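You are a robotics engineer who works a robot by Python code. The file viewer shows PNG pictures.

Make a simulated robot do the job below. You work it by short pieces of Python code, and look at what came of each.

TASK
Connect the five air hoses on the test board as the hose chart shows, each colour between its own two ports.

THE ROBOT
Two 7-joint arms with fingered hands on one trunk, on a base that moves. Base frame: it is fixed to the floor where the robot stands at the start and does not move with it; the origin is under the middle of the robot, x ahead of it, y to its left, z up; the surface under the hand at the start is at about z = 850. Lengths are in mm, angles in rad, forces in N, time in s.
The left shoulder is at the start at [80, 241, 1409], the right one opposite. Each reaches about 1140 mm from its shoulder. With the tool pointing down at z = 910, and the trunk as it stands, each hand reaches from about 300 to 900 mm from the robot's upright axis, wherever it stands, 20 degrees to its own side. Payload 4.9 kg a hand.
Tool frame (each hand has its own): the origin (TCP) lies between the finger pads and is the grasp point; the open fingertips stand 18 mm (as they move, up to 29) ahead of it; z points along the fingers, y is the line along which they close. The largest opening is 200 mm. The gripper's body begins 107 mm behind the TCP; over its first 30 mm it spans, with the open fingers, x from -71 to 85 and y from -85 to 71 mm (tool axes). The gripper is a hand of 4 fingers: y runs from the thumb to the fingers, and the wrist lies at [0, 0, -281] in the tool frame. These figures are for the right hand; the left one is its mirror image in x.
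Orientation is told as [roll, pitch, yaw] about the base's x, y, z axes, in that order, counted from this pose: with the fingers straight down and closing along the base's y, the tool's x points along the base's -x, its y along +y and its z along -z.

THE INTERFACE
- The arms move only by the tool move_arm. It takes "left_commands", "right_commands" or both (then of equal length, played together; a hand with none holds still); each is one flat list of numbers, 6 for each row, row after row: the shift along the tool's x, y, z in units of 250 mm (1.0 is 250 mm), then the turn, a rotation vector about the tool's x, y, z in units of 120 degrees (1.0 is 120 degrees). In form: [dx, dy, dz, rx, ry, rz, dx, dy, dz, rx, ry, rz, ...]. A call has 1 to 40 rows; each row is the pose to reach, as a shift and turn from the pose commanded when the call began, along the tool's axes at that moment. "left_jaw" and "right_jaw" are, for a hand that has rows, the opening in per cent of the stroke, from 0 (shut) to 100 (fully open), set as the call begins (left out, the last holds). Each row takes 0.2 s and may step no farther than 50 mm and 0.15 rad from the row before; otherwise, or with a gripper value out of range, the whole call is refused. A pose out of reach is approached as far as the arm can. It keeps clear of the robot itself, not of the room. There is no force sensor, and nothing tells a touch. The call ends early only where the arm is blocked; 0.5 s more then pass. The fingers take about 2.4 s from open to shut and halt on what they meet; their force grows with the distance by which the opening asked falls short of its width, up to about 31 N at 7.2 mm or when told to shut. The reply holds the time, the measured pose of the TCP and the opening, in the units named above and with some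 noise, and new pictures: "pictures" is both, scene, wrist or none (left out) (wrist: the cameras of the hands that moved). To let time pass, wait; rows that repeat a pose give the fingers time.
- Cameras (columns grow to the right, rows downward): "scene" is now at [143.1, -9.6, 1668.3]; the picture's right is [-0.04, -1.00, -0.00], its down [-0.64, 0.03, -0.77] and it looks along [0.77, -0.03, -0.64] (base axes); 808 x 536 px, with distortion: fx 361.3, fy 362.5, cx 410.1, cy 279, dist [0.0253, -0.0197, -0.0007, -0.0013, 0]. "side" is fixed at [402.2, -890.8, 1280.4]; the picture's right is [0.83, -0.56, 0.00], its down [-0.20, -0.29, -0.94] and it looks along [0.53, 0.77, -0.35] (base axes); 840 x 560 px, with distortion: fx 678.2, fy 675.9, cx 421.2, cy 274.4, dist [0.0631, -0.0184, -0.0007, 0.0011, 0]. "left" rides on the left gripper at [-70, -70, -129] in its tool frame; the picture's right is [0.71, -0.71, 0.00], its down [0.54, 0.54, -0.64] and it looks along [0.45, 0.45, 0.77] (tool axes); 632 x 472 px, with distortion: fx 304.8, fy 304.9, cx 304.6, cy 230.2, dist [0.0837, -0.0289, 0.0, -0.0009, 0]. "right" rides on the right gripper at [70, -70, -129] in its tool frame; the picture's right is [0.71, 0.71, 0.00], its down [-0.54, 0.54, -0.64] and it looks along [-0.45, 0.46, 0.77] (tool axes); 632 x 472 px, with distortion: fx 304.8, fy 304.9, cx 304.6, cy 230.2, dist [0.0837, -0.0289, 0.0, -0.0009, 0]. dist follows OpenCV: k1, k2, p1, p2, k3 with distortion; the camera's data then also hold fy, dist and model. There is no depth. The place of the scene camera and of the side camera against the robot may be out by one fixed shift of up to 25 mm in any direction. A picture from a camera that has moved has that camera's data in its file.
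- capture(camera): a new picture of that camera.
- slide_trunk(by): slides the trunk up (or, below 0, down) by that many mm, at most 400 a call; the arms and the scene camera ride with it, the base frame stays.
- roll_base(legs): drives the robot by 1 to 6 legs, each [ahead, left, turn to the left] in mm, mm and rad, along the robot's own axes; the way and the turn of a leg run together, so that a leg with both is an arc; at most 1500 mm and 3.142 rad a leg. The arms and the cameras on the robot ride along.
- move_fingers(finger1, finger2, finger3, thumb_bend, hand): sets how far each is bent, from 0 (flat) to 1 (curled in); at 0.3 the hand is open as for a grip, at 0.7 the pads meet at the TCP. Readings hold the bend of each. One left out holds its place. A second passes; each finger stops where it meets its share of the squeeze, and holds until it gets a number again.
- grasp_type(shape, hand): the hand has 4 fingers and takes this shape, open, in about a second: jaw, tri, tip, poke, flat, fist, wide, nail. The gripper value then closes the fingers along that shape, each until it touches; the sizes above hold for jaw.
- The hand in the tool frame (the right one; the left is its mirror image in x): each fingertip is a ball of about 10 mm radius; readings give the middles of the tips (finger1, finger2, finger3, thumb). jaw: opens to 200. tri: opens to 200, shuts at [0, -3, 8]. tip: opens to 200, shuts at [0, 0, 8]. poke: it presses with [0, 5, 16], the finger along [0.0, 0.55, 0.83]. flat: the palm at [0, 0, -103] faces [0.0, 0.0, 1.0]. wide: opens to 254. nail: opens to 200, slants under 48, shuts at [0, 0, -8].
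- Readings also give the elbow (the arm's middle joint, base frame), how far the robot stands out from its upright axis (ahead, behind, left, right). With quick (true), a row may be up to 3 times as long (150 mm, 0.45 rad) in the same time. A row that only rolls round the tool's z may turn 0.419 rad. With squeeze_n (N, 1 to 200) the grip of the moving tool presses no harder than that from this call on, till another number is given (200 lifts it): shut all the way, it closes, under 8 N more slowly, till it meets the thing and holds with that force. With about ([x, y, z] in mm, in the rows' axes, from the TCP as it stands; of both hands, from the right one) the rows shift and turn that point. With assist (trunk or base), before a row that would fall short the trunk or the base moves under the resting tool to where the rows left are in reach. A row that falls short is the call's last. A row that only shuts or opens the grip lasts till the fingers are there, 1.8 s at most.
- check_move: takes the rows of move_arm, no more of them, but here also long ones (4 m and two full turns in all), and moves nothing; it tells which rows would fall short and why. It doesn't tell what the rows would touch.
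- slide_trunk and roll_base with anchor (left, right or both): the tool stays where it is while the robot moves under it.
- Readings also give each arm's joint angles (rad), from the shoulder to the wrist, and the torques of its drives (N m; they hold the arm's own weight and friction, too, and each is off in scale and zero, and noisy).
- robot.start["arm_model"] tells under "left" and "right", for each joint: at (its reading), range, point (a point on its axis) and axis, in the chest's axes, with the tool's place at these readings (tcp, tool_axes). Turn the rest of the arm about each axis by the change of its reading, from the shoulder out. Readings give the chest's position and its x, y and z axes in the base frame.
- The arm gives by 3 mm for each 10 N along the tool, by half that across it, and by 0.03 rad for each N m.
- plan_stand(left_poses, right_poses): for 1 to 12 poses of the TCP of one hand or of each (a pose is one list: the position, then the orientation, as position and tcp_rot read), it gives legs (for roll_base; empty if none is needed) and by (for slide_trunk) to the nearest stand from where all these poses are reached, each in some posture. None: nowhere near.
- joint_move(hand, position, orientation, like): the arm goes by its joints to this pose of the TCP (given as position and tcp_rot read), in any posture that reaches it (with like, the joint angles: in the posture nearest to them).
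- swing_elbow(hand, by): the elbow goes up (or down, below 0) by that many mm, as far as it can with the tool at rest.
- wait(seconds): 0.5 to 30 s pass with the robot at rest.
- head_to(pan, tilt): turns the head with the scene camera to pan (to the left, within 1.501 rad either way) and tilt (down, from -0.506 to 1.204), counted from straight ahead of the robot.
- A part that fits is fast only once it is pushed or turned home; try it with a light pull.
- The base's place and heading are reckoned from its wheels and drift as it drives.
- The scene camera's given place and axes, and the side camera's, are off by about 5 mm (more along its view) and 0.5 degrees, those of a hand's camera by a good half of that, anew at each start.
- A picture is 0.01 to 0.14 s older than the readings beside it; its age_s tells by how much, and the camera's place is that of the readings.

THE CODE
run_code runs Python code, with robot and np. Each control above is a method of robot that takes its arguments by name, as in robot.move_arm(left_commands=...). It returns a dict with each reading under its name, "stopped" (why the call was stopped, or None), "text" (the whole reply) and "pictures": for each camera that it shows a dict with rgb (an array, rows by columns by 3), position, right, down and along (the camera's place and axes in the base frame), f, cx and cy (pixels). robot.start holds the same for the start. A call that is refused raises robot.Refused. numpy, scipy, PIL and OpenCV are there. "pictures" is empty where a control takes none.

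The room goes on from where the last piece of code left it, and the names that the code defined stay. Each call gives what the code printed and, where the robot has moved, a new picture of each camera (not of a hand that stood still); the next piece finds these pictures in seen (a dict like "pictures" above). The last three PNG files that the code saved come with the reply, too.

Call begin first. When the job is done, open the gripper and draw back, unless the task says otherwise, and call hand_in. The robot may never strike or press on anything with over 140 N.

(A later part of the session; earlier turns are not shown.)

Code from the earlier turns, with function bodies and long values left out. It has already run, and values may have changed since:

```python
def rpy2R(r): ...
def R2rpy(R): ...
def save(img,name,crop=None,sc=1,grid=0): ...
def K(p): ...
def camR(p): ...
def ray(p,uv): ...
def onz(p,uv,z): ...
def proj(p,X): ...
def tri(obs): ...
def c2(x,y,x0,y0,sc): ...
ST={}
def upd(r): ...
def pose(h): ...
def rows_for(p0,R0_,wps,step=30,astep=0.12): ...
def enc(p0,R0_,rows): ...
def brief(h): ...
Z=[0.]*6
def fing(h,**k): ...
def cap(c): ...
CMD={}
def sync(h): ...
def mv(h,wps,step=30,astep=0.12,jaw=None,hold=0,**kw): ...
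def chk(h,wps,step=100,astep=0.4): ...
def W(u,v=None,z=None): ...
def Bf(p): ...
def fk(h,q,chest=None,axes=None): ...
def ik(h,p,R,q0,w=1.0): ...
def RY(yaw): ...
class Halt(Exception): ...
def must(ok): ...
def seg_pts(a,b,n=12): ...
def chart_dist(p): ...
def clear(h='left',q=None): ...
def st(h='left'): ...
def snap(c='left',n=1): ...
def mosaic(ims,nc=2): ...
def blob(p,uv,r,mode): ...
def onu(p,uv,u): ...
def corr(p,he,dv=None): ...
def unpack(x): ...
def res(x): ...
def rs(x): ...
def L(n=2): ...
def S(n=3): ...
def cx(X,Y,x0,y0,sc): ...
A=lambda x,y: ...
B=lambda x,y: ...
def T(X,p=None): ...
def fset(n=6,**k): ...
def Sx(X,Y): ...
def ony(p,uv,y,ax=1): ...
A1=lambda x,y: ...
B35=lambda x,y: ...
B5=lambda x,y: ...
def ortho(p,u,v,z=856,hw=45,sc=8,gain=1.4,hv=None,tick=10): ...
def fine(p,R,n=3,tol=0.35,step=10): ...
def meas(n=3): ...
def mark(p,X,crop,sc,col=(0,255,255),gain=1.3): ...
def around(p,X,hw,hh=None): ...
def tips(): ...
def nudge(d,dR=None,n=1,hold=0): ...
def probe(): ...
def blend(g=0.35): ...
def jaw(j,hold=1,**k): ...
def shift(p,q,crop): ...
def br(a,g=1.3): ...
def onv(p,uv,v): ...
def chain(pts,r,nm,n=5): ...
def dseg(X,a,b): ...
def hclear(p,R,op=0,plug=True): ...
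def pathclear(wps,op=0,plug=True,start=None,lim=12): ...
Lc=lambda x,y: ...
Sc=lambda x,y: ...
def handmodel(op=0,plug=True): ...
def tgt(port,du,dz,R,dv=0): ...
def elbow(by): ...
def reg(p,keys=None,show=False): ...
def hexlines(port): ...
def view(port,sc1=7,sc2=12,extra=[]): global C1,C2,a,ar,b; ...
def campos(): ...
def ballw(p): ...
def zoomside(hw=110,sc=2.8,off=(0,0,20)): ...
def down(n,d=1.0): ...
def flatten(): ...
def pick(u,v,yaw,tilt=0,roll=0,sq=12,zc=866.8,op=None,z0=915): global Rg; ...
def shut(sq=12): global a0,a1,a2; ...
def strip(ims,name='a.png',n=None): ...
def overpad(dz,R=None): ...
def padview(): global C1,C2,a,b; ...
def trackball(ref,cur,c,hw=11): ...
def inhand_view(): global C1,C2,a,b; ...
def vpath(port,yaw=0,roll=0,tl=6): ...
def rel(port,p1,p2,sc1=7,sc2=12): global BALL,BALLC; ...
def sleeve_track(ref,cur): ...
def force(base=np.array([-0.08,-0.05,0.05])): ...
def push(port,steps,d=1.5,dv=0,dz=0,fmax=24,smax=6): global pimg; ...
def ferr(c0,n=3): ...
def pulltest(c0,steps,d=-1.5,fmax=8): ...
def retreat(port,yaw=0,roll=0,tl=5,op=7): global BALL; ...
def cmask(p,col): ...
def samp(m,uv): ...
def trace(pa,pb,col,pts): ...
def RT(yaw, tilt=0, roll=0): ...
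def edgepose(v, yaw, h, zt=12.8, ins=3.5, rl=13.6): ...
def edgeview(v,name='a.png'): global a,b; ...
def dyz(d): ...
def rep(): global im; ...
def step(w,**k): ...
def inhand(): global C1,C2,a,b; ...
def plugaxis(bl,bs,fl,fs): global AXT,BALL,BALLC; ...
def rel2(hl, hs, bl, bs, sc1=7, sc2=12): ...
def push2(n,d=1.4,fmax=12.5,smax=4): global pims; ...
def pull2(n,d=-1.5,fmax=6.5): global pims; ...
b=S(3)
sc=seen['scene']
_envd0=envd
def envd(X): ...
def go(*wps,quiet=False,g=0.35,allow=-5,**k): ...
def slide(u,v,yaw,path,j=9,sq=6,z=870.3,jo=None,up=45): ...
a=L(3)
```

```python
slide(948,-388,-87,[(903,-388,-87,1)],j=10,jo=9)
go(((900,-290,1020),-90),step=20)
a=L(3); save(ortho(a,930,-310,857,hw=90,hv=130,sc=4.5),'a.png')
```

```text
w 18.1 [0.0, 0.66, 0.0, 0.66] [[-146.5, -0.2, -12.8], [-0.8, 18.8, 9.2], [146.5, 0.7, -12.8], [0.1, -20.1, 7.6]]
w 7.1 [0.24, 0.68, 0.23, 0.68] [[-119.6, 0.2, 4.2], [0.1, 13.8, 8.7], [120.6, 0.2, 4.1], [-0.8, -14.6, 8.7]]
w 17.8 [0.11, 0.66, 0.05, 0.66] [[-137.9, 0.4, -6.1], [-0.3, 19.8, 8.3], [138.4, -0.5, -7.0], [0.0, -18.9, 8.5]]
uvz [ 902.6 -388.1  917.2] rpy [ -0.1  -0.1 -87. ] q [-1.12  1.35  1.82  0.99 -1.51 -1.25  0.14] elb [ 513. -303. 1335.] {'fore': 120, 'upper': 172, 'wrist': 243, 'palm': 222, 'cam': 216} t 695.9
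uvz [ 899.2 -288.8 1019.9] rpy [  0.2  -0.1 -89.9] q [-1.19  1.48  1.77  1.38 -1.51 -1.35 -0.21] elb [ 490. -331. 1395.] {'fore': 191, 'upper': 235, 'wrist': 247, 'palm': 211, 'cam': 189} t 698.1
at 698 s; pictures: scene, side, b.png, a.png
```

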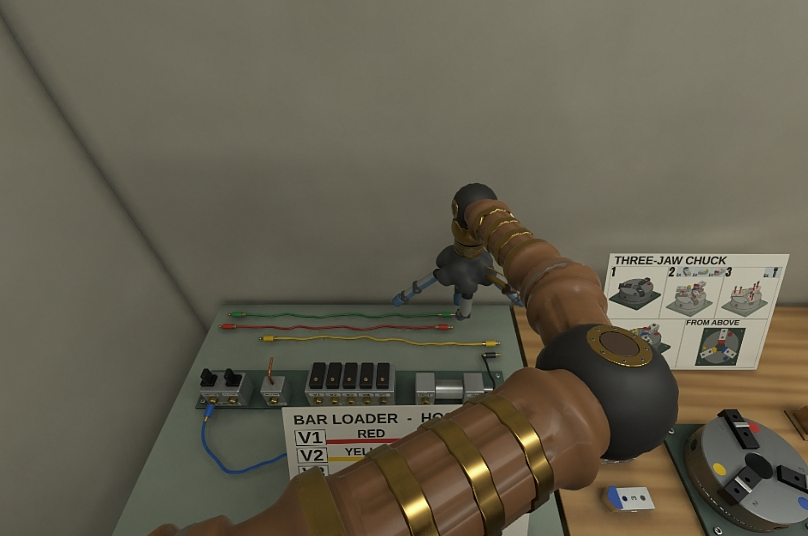

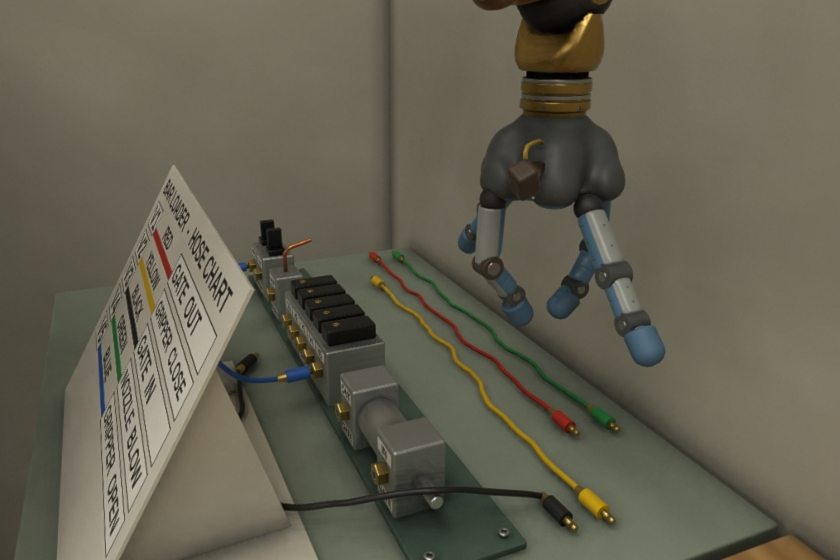

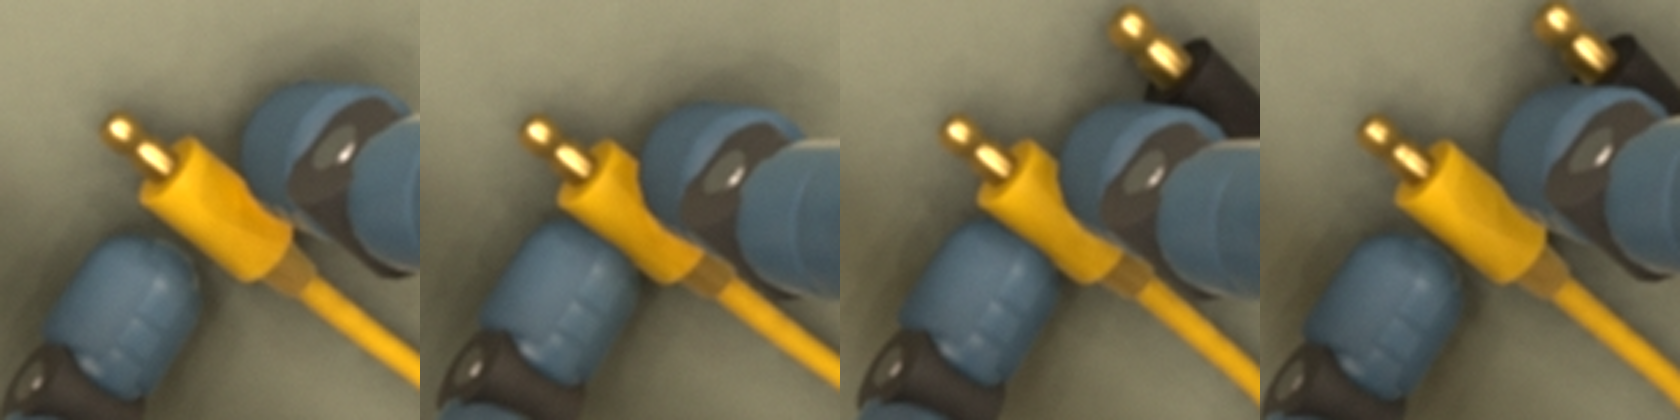

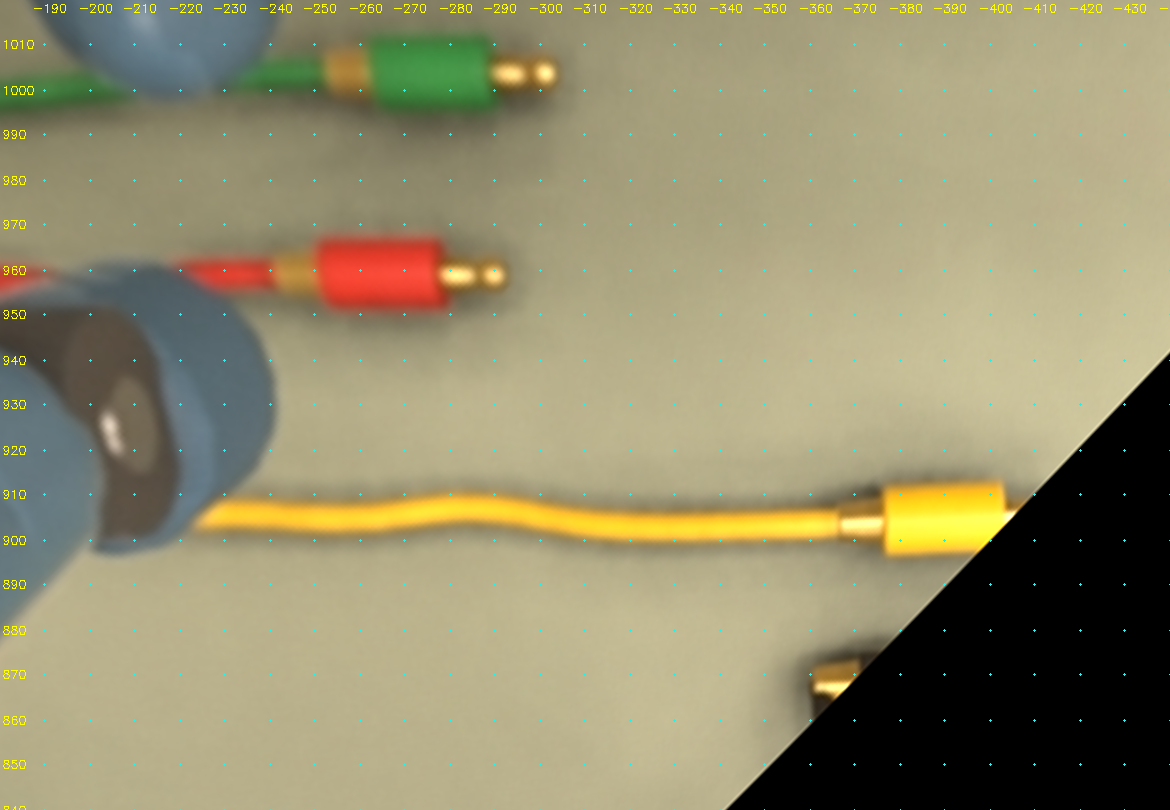

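```python
slide(958.5,-264,-90,[(945,-300,-90,1),(934,-335,-90,1)],j=10,jo=9)
go(((900,-290,1020),-90),step=20)
a=L(3); save(ortho(a,930,-310,857,hw=90,hv=130,sc=4.5),'a.png')
F1=np.array([-146.3,0,-13.])
def f1at(u,v,z,R): return (np.array([u,v,z])-Bf(R@F1),R)
Rk=RT(0,-17,0)
pk=[f1at(1000,-276,960,Rk),f1at(1026,-276,900,Rk),f1at(1026,-276,863,Rk),f1at(988,-276,863,Rk)]
print(pathclear(pk,op=5,plug=False,lim=20)); chk('left',[(W(x[0]),x[1]) for x in pk])
```

```text
w 19.8 [0.0, 0.66, 0.0, 0.66] [[-142.2, 0.6, -11.1], [0.3, 19.6, 8.4], [147.1, -0.3, -13.5], [-0.3, -19.8, 8.5]]
w 7.5 [0.22, 0.68, 0.22, 0.68] [[-120.6, -0.4, 4.2], [0.0, 14.1, 8.2], [121.6, 0.2, 3.8], [-0.2, -13.7, 8.6]]
w 17.2 [0.0, 0.66, 0.0, 0.66] [[-146.0, 0.1, -12.6], [-0.1, 18.5, 9.0], [144.6, -0.8, -11.2], [0.1, -19.3, 8.0]]
uvz [ 934.6 -335.7  916.4] rpy [ -0.2   0.  -89.9] q [-1.05  1.35  1.81  1.   -1.5  -1.25  0.01] elb [ 541. -289. 1332.] {'fore': 127, 'upper': 160, 'wrist': 273, 'palm': 252, 'cam': 231} t 712.4
uvz [ 899.5 -289.1 1020.1] rpy [ -0.   -0.1 -89.8] q [-1.18  1.48  1.78  1.38 -1.52 -1.35 -0.21] elb [ 493. -327. 1393.] {'fore': 191, 'upper': 236, 'wrist': 247, 'palm': 210, 'cam': 188} t 714.1
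[ 856.3 -276.   990.3] {}
[ 882.3 -276.   930.3] {'f1-wallB': 19.9}
[ 882.3 -276.   893.3] {'f1-table': 1.0, 'f3-cylIN': 16.2, 'f3-cyl': 18.4, 'f1-wallB': 19.9}
[ 844.3 -276.   893.3] {'f1-table': 1.0, 'f3-cylIN': 16.2, 'f3-cyl': 18.4}
0.9730274718641567
every row is in reach
left fingertips at the last pose, as now bent (base frame): [[926.0, -442.0, 864.0], [785.0, -398.0, 885.0], [652.0, -394.0, 945.0], [779.0, -435.0, 886.0]]
at 714 s; pictures: scene, side, b.png, a.png
```

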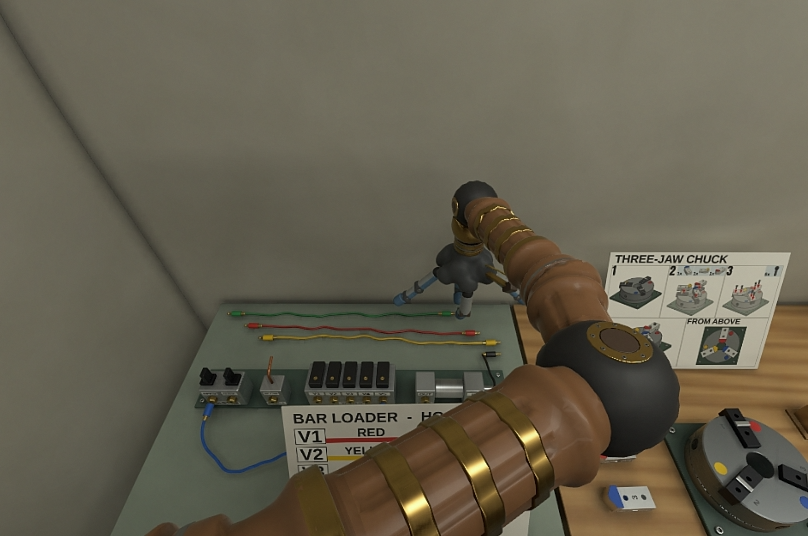

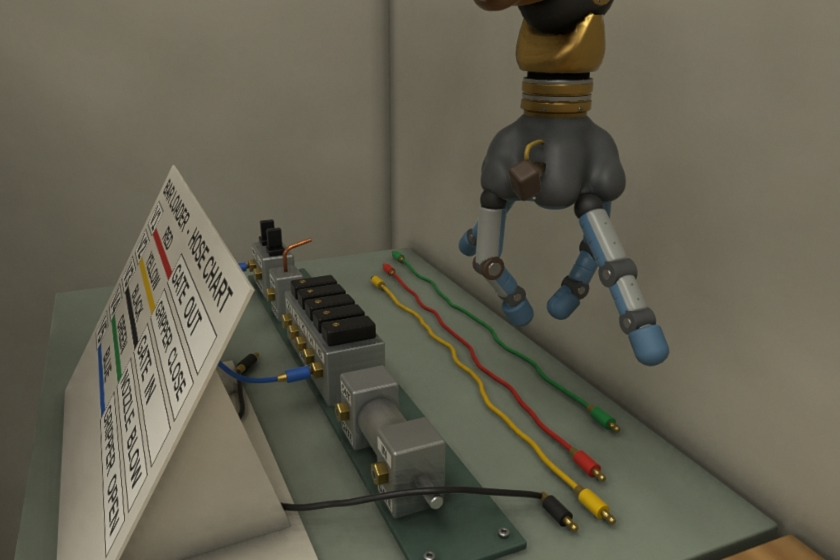

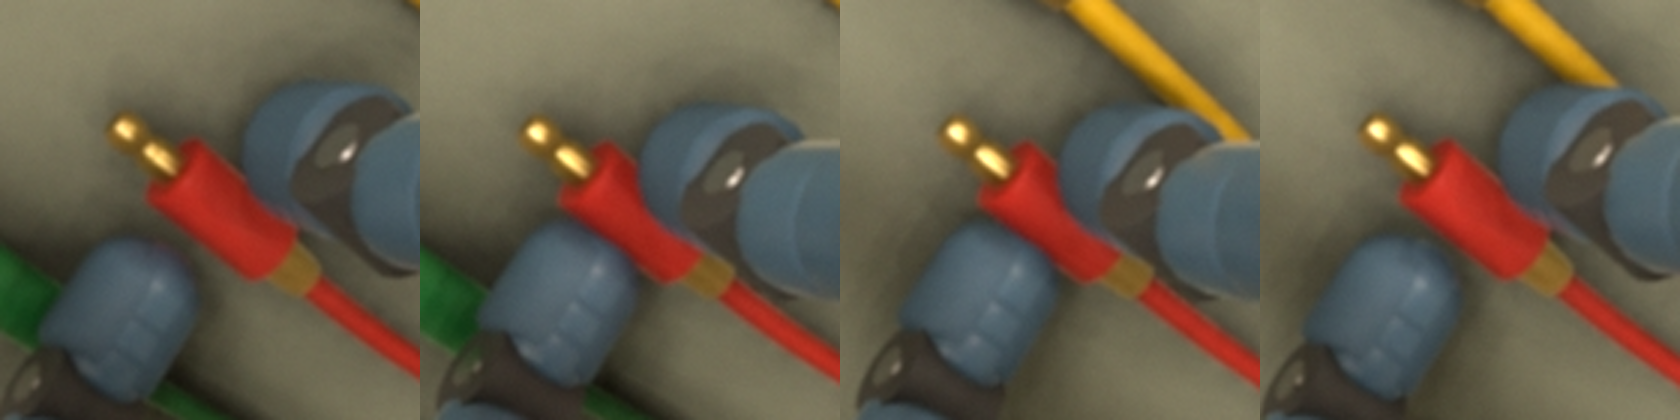

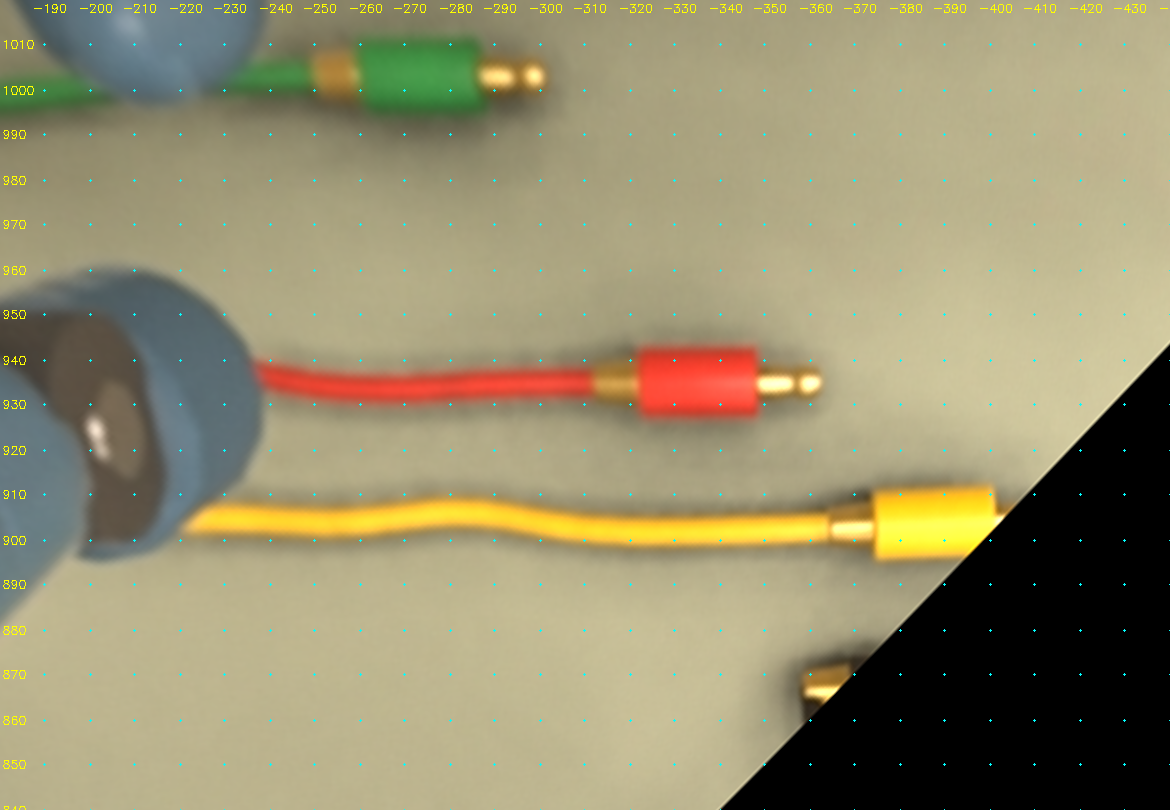

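```python
jaw(10,3)
go(((860,-280,1030),RT(-45,-5,0)),f1at(1000,-272,960,Rk),step=25)
go(f1at(1025,-272,905,Rk),f1at(1025,-272,875,Rk),step=12); s0=S(2); print(Bf(tips()[0]).round(1))
go(f1at(1025,-272,864,Rk),step=6); print(Bf(tips()[0]).round(1),force()); s1=S(2)
go(f1at(983,-272,864,Rk),step=5); print(Bf(tips()[0]).round(1),force()); s2=S(2)
go(f1at(990,-272,880,Rk),f1at(990,-272,960,Rk),step=15); s3=S(2)
save(mosaic([mark(s,[],(520,340,680,470),3,gain=1.5) for s in (s0,s1,s2,s3)]),'b.png')
go(((880,-270,1030),RT(-45,-5,0)),((945,-255,1000),-90),step=25)
a=L(3); save(ortho(a,965,-275,857,hw=45,hv=55),'a.png')
```

```text
w 19.1 [0.0, 0.66, 0.0, 0.66] [[-146.0, 0.1, -12.6], [0.4, 20.3, 8.9], [144.6, -0.8, -11.2], [-0.3, -19.6, 8.1]]
uvz [ 855.8 -271.3  991.4] rpy [ 0.4 17.   0.1] q [-1.06  1.45  1.84  1.22 -1.6  -1.57  1.4 ] elb [ 537. -300. 1380.] {'fore': 178, 'upper': 208, 'wrist': 245, 'palm': 203, 'cam': 318} t 718.7
uvz [ 881.8 -272.2  903.9] rpy [-0.2 17.  -0.2] q [-0.94  1.34  1.87  0.98 -1.56 -1.49  1.49] elb [ 575. -257. 1327.] {'fore': 127, 'upper': 145, 'wrist': 275, 'palm': 243, 'cam': 359} t 721.4
[1025.2 -272.7  873.4]
uvz [ 880.9 -271.8  893.4] rpy [-0.1 17.1 -0.2] q [-0.94  1.32  1.87  0.96 -1.55 -1.48  1.5 ] elb [ 573. -255. 1320.] {'fore': 120, 'upper': 139, 'wrist': 276, 'palm': 245, 'cam': 361} t 722.3
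[1024.2 -272.3  862.4] [-1.2  0.2  0.4]
uvz [ 839.9 -271.7  895.3] rpy [-0.2 16.7  0.3] q [-1.05  1.35  1.91  1.16 -1.53 -1.46  1.42] elb [ 537. -287. 1327.] {'fore': 110, 'upper': 157, 'wrist': 235, 'palm': 205, 'cam': 323} t 724.3
[ 984.7 -270.4  865.8] [-2.1  0.5  0.6]
uvz [ 845.2 -271.9  989.4] rpy [-0.2 16.8 -0.1] q [-1.09  1.46  1.85  1.27 -1.6  -1.56  1.37] elb [ 529. -305. 1382.] {'fore': 174, 'upper': 211, 'wrist': 233, 'palm': 191, 'cam': 305} t 727.1
uvz [ 944.1 -255.5 1000.9] rpy [  0.2  -0.1 -90.2] q [-1.06  1.45  1.77  1.26 -1.51 -1.34 -0.23] elb [ 539. -298. 1380.] {'fore': 185, 'upper': 206, 'wrist': 286, 'palm': 253, 'cam': 230} t 730.8
at 731 s; pictures: scene, left, side, b.png, a.png
```

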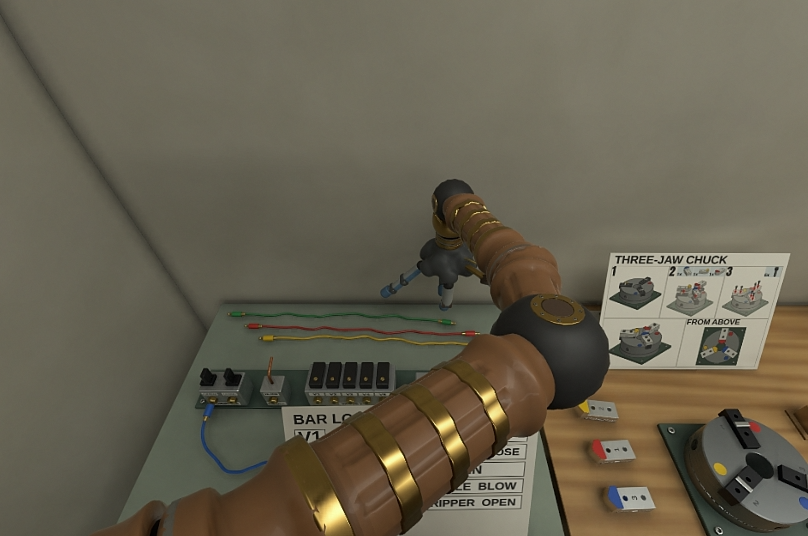

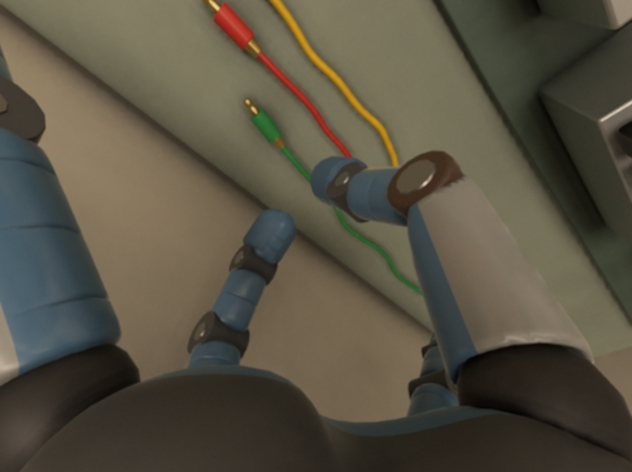

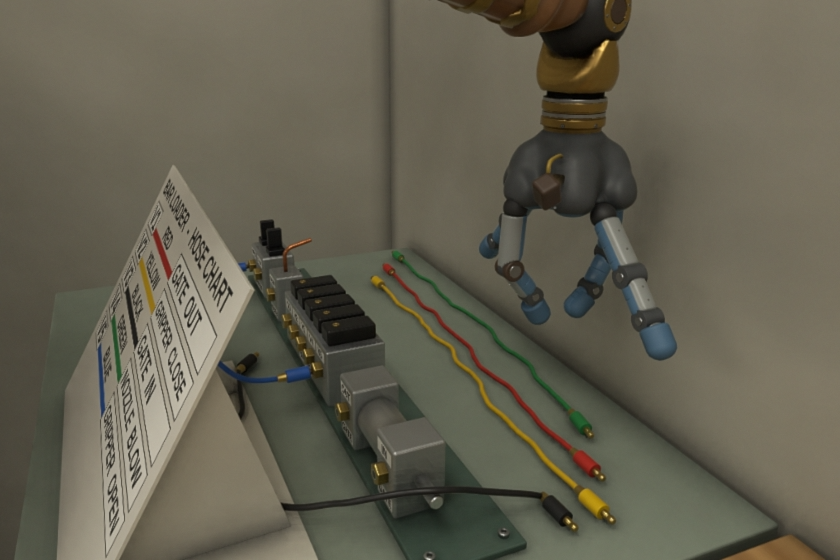

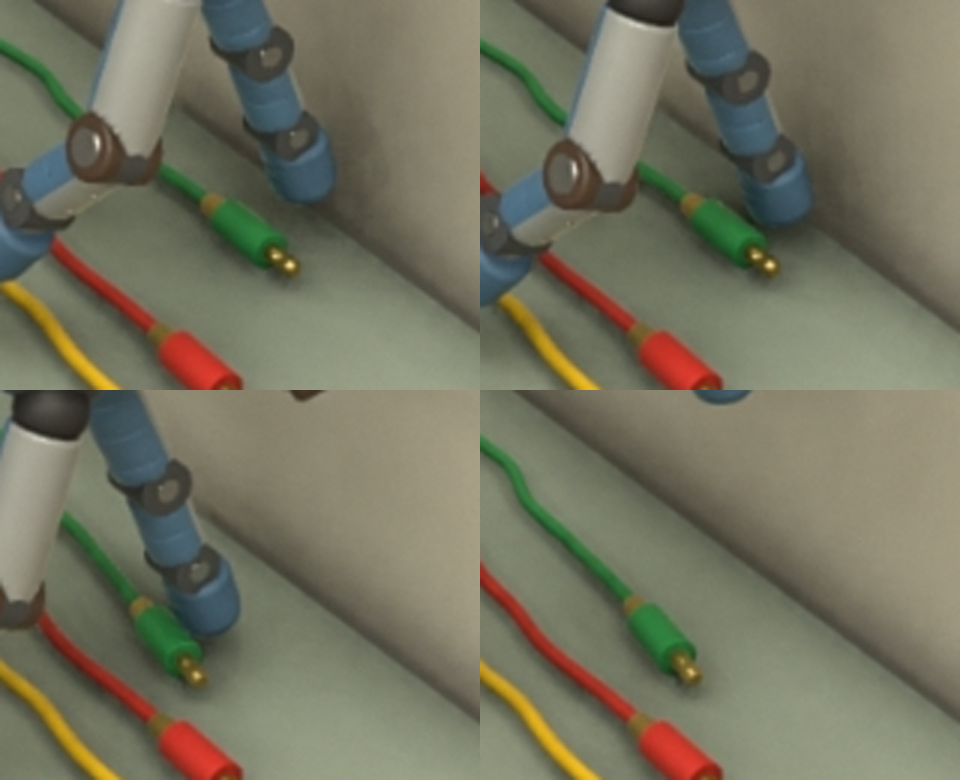

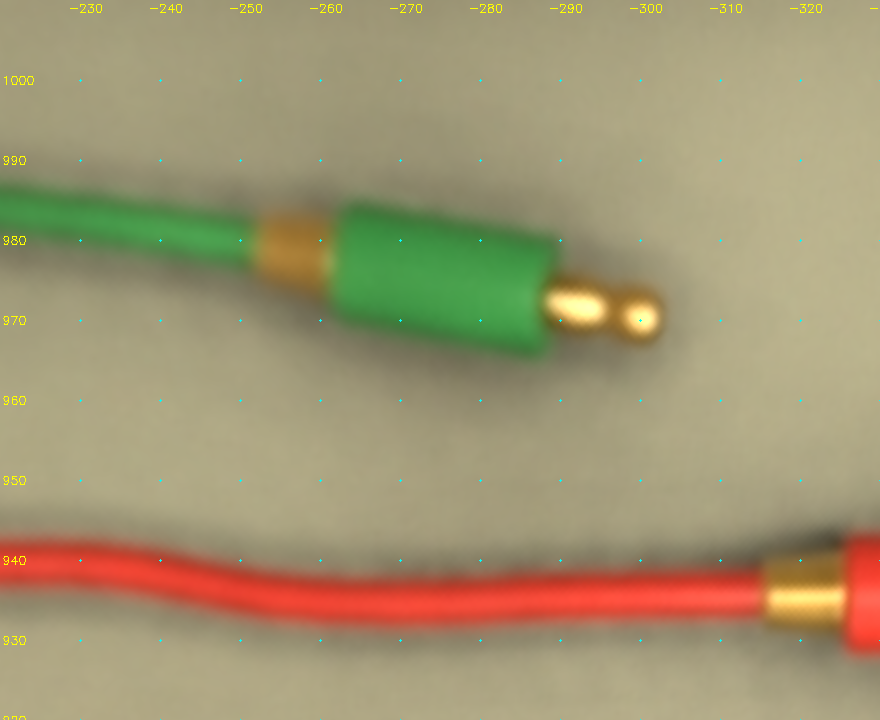

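```python
go(((973.5,-274,960),-100),step=10); print(force())
pick(974,-274,-100); print(force())
shut(); print(force())
```

```text
uvz [ 974.9 -272.1  959.3] rpy [  0.1   0.1 -99.7] q [-0.97  1.39  1.78  1.04 -1.51 -1.3  -0.28] elb [ 571. -270. 1354.] {'fore': 163, 'upper': 173, 'wrist': 314, 'palm': 285, 'cam': 251} t 732.5
[ 0.1 -0.2  0. ]
uvz [ 973.5 -275.   869. ] rpy [  -0.1    0.2 -100.3] q [-0.89  1.28  1.81  0.86 -1.5  -1.2  -0.2 ] elb [ 585. -237. 1305.] {'fore': 113, 'upper': 123, 'wrist': 314, 'palm': 303, 'cam': 274} t 737.4
[[-145.9, 0.5, -12.9], [-0.1, 18.7, 8.2], [144.6, -0.8, -11.2], [-0.3, -19.6, 8.1]]
[ 0.2 -0.8  0. ]
w 12.5 [0.24, 0.69, 0.21, 0.67] [[-118.6, 0.0, 5.0], [-0.4, 14.2, 7.2], [123.3, 0.0, 3.2], [0.1, -14.0, 7.6]]
[[-115.0, -0.2, 6.2], [-0.4, 14.2, 7.2], [115.0, 0.1, 6.7], [0.1, -14.0, 7.6]] [0.26, 0.69, 0.26, 0.67]
[-0.5  0.7 -0. ]
at 741 s; pictures: scene, left, side, a.png
```

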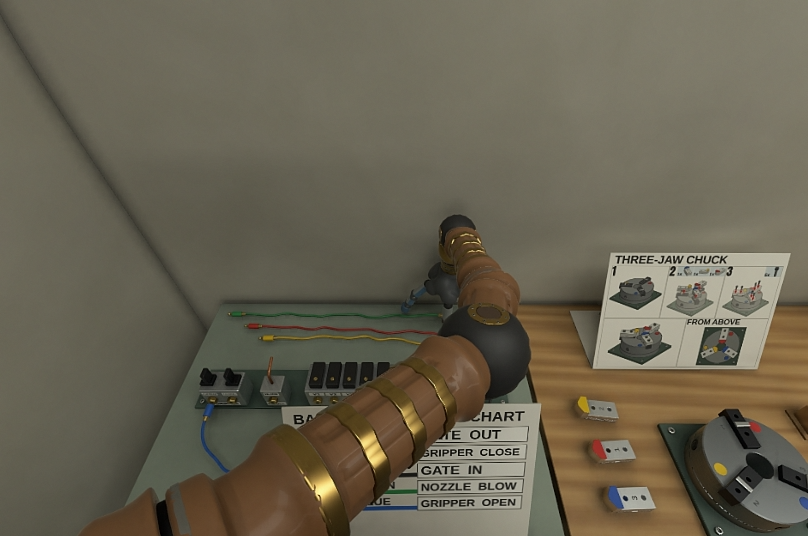

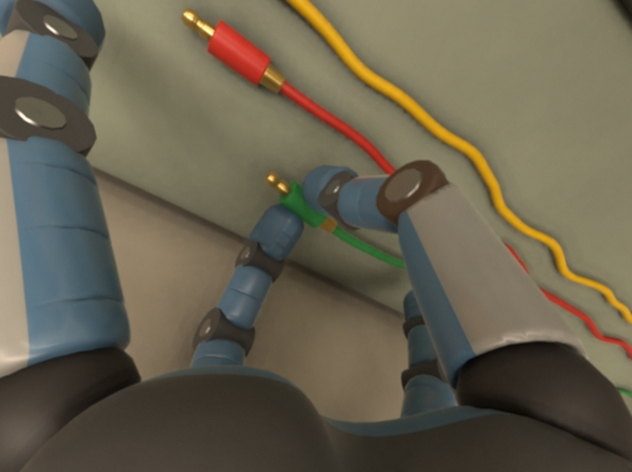

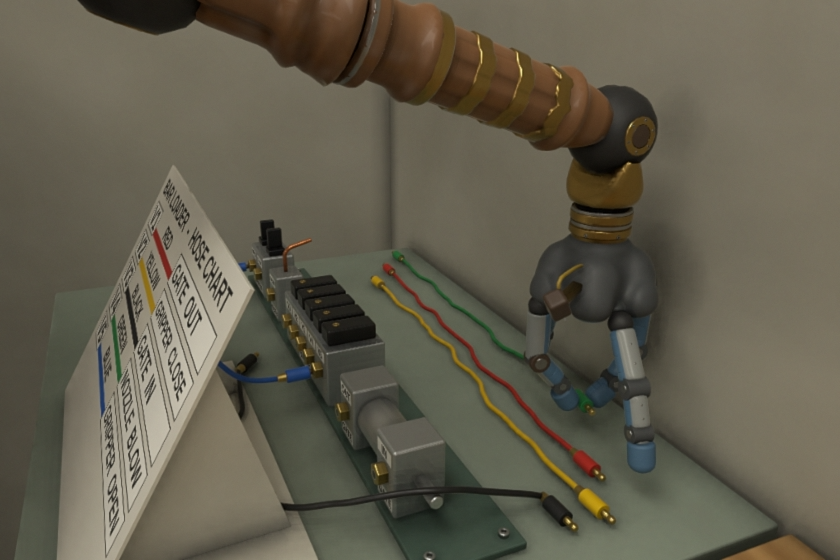

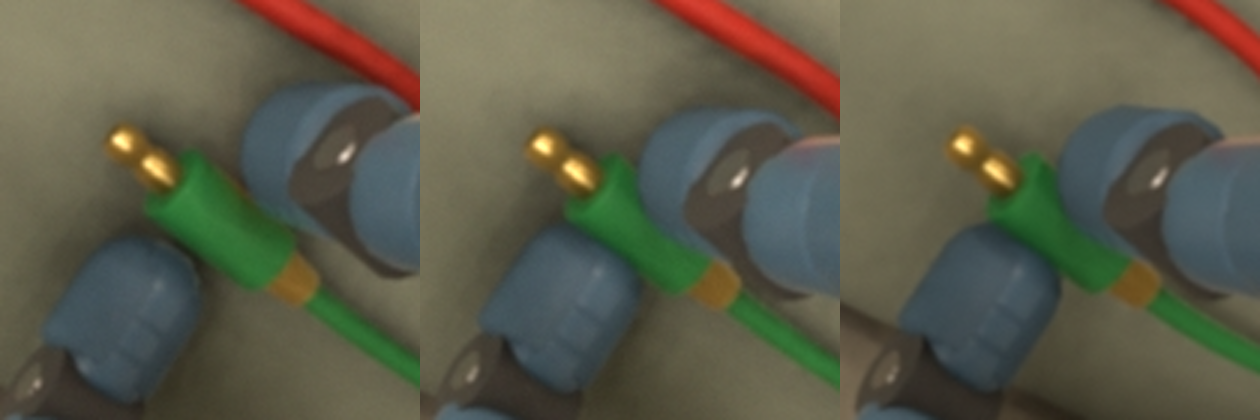

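```python
EDGE=821.5
def ballpx(p,c0=(270,178)): return blob(p,c0,7,'brass')
ref=L(2); cb=np.array([271.,178.5]); sims=[]
for w in [((960,-285,975),RT(-100,0,0)),((875,-275,975),RT(-95,0,8)),((848,-257,915),RT(-90,0,17))]: step(w,step=12,astep=0.05)
flatten(); print(trackball(ref,L(1),cb))
for w in [edgepose(-255,-90,16,rl=17),edgepose(-255,-90,4,rl=17)]: step(w,step=8)
edgeview(-255); save(mosaic(sims[1::2]+sims[-1:],3),'b.png'); st()
```

```text
(array([-0.16,  0.  ]), 0.99) [-0.7  1.  -0. ] {'fore': 169, 'upper': 184, 'wrist': 300, 'palm': 270, 'cam': 235}
(array([ 1.34, -2.58]), 0.65) [-1.   0.1  0.1] {'fore': 163, 'upper': 206, 'wrist': 237, 'palm': 202, 'cam': 174}
(array([-0.14,  0.12]), 0.99) [-1.7 -0.   0.5] {'fore': 126, 'upper': 166, 'wrist': 238, 'palm': 206, 'cam': 182}
[0.09, 0.69, 0.1, 0.67] [[-139.3, 0.1, -10.0], [-0.4, 14.2, 7.2], [139.2, 0.7, -10.0], [0.1, -14.0, 7.6]]
(array([-0.17,  0.11]), 1.0)
(array([0.13, 0.47]), 0.97) [-2.5  0.6  0.7] {'fore': 106, 'upper': 165, 'wrist': 217, 'palm': 189, 'cam': 166}
(array([0.15, 0.63]), 0.98) [-1.6  0.2  0.5] {'fore': 98, 'upper': 158, 'wrist': 221, 'palm': 194, 'cam': 171}
uvz [ 822.3 -255.4  880.9] rpy [-17.1  -0.1 -89.7] q [-1.08  1.32  1.93  1.23 -1.5  -1.44 -0.2 ] elb [ 522. -296. 1322.] {'fore': 98, 'upper': 158, 'wrist': 221, 'palm': 194, 'cam': 171} t 756.8
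at 757 s; pictures: scene, left, side, a.png, b.png
```

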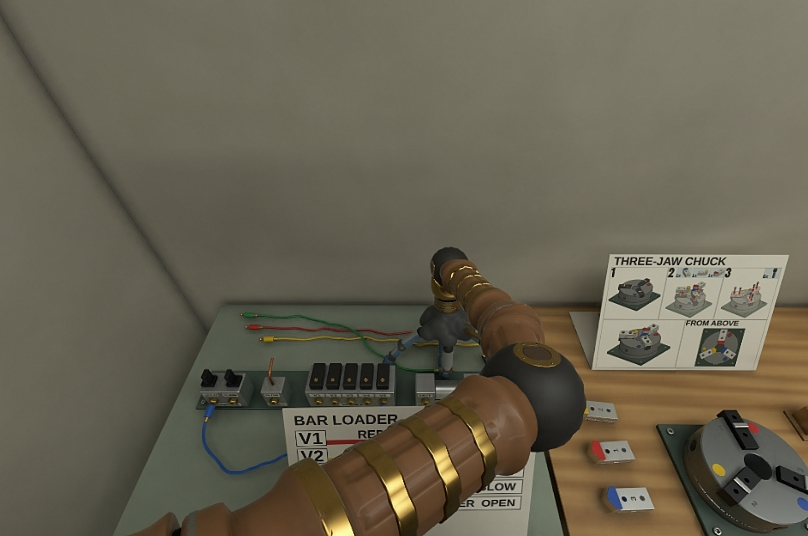

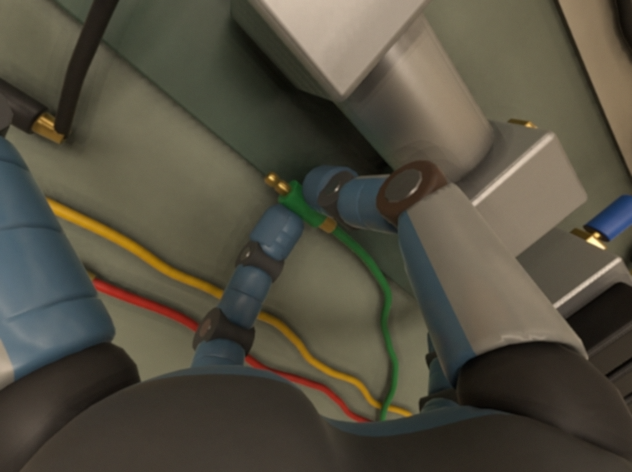

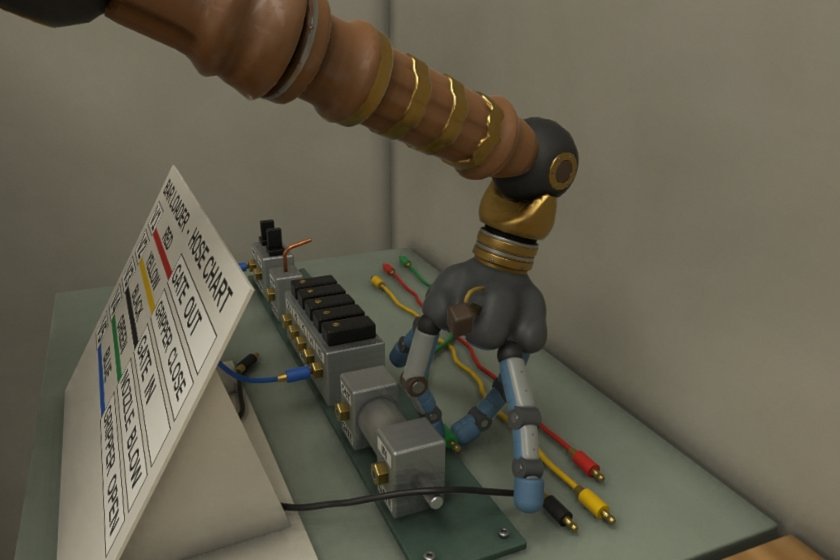

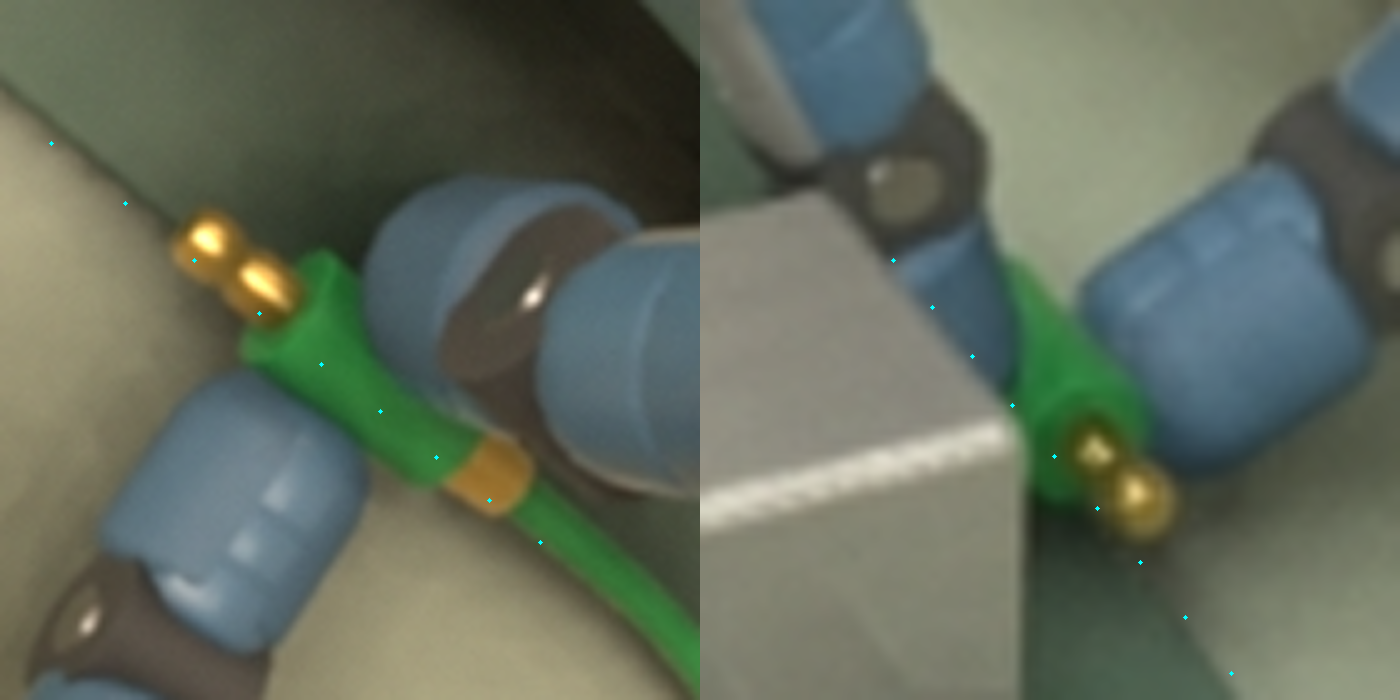

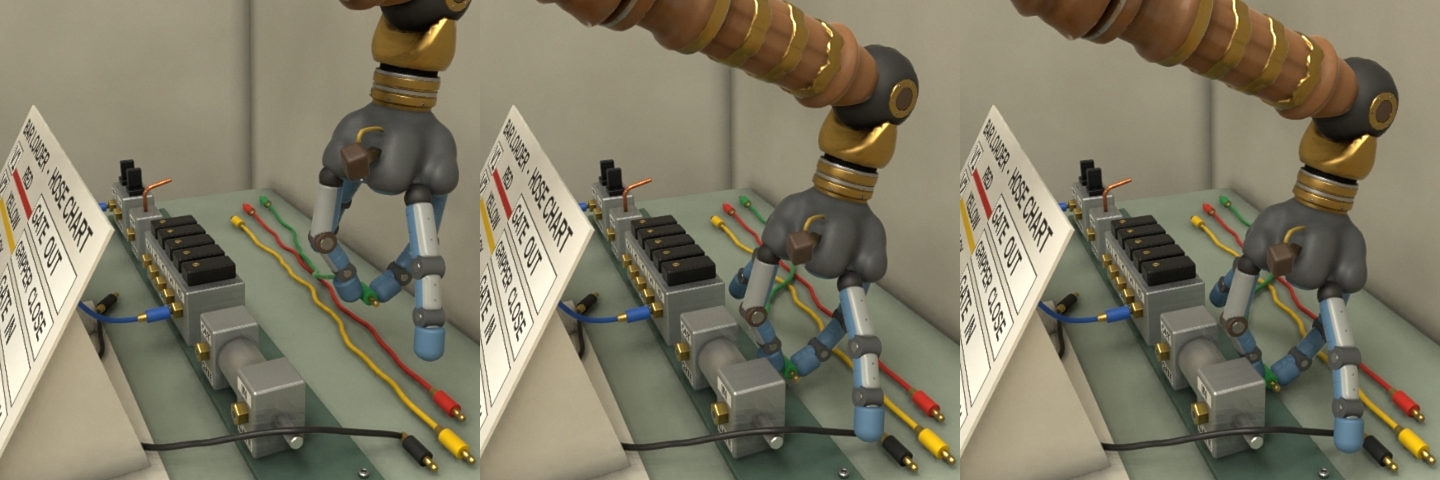

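```python
def edgetri(v,pl,ps):
    C=around(b,W(EDGE,v,870),35); X,e=tri([(a,cx(pl[0],pl[1],230,130,5)),(b,cx(ps[0]-700,ps[1],C[0],C[1],10))]); print(Bf(X).round(1),e,'tool',T(X,a).round(1)); return X
X=edgetri(-255,(207,247),(1143,500))
print([Bf(onz(a,cx(x,y,230,130,5),858)).round(1) for x,y in[(0,78),(100,163),(160,213)]])
C=around(b,W(EDGE,-255,870),35); print([Bf(onz(b,cx(x-700,y,C[0],C[1],10),858)).round(1) for x,y in[(1160,592),(1235,690)]])
```

```text
[ 818.6 -278.5  868.7] [1.1, 1.1] tool [-23.1  -0.   12.8]
[array([ 819.6, -303.1,  858. ]), array([ 819.8, -289.8,  858. ]), array([ 819.8, -281.4,  858. ])]
[array([ 821.1, -280.3,  858. ]), array([ 820.6, -297.5,  858. ])]
at 757 s; pictures: none, as the robot has not moved
```

```python
EDGE=820.3
def seat(du=0,dz=-4.5,n=5):
    global ref
    nudge((du,0,0),hold=1); ref=L(2); ims=[ref]
    nudge((0,0,dz),n=2,hold=1); rep()
    upd(robot.move_arm(left_commands=Z*3,squeeze_n=3)); upd(robot.move_arm(left_commands=Z*4,squeeze_n=1.5)); ims.append(rep())
    for i in range(n):
        nudge(Bf(pose('left')[1][:,2]*1.4),hold=2); im=rep()
        if dyz(trackball(ref,im,cb)[0])[1]<-5.3: break
    ims.append(im); strip(ims,'b.png',3); return ims
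ims=seat(-2); edgeview(-255)
```

```text
(array([ 0.07, -0.01]), 1.0) dy,dz [-0.07 -0.07] [-1.6  0.3  0.5] [ 820.  -255.4  877.5] cmd [ 819.9 -255.2  876.6] [[-0.4, 14.2, 7.2], [0.1, -14.0, 7.6]] [0.16, 33.04, -11.04, -0.68]
(array([ 0.66, -1.81]), 0.99) dy,dz [-0.34  1.48] [-2.5  0.4  0.8] [ 819.9 -255.4  877.8] cmd [ 819.9 -255.2  876.6] [[0.0, 14.9, 8.1], [-0.2, -14.3, 7.8]] [-0.66, 34.52, -9.67, -1.48]
(array([ 0.64, -1.25]), 0.99) dy,dz [-0.41  0.8 ] [-1.5  0.1  0.5] [ 819.5 -255.5  877.1] cmd [ 819.5 -255.2  875.3] [[0.4, 13.8, 8.2], [-0.2, -14.3, 7.8]] [-1.3, 31.97, -9.94, -0.74]
(array([ 0.58, -0.96]), 0.98) dy,dz [-0.4   0.51] [-1.9  0.2  0.6] [ 819.  -257.   876.7] cmd [ 819.1 -255.2  873.9] [[0.4, 13.8, 8.2], [-0.2, -14.3, 7.8]] [-1.11, 31.46, -8.85, -0.08]
(array([ 1.3 , -0.99]), 0.99) dy,dz [-1.09 -0.31] [-0.5 -0.6  0.2] [ 819.  -256.3  876.2] cmd [ 818.7 -255.2  872.6] [[0.5, 14.3, 6.9], [0.3, -16.0, 9.3]] [-0.97, 29.77, -8.38, -1.25]
(array([ 1.32, -0.28]), 0.99) dy,dz [-1.22 -1.22] [-0.   0.6  0. ] [ 816.9 -255.8  873.3] cmd [ 818.3 -255.2  871.3] [[0.5, 14.3, 6.9], [0.3, -16.0, 9.3]] [1.04, 29.74, -9.39, 0.83]
(array([1.35, 0.38]), 0.99) dy,dz [-1.36 -2.09] [-0.7 -0.   0.2] [ 816.7 -255.8  872.8] cmd [ 817.9 -255.2  869.9] [[0.5, 14.3, 6.9], [0.3, -16.0, 9.3]] [-0.5, 29.77, -9.03, 0.13]
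at 763 s; pictures: scene, left, side, b.png, a.png
```

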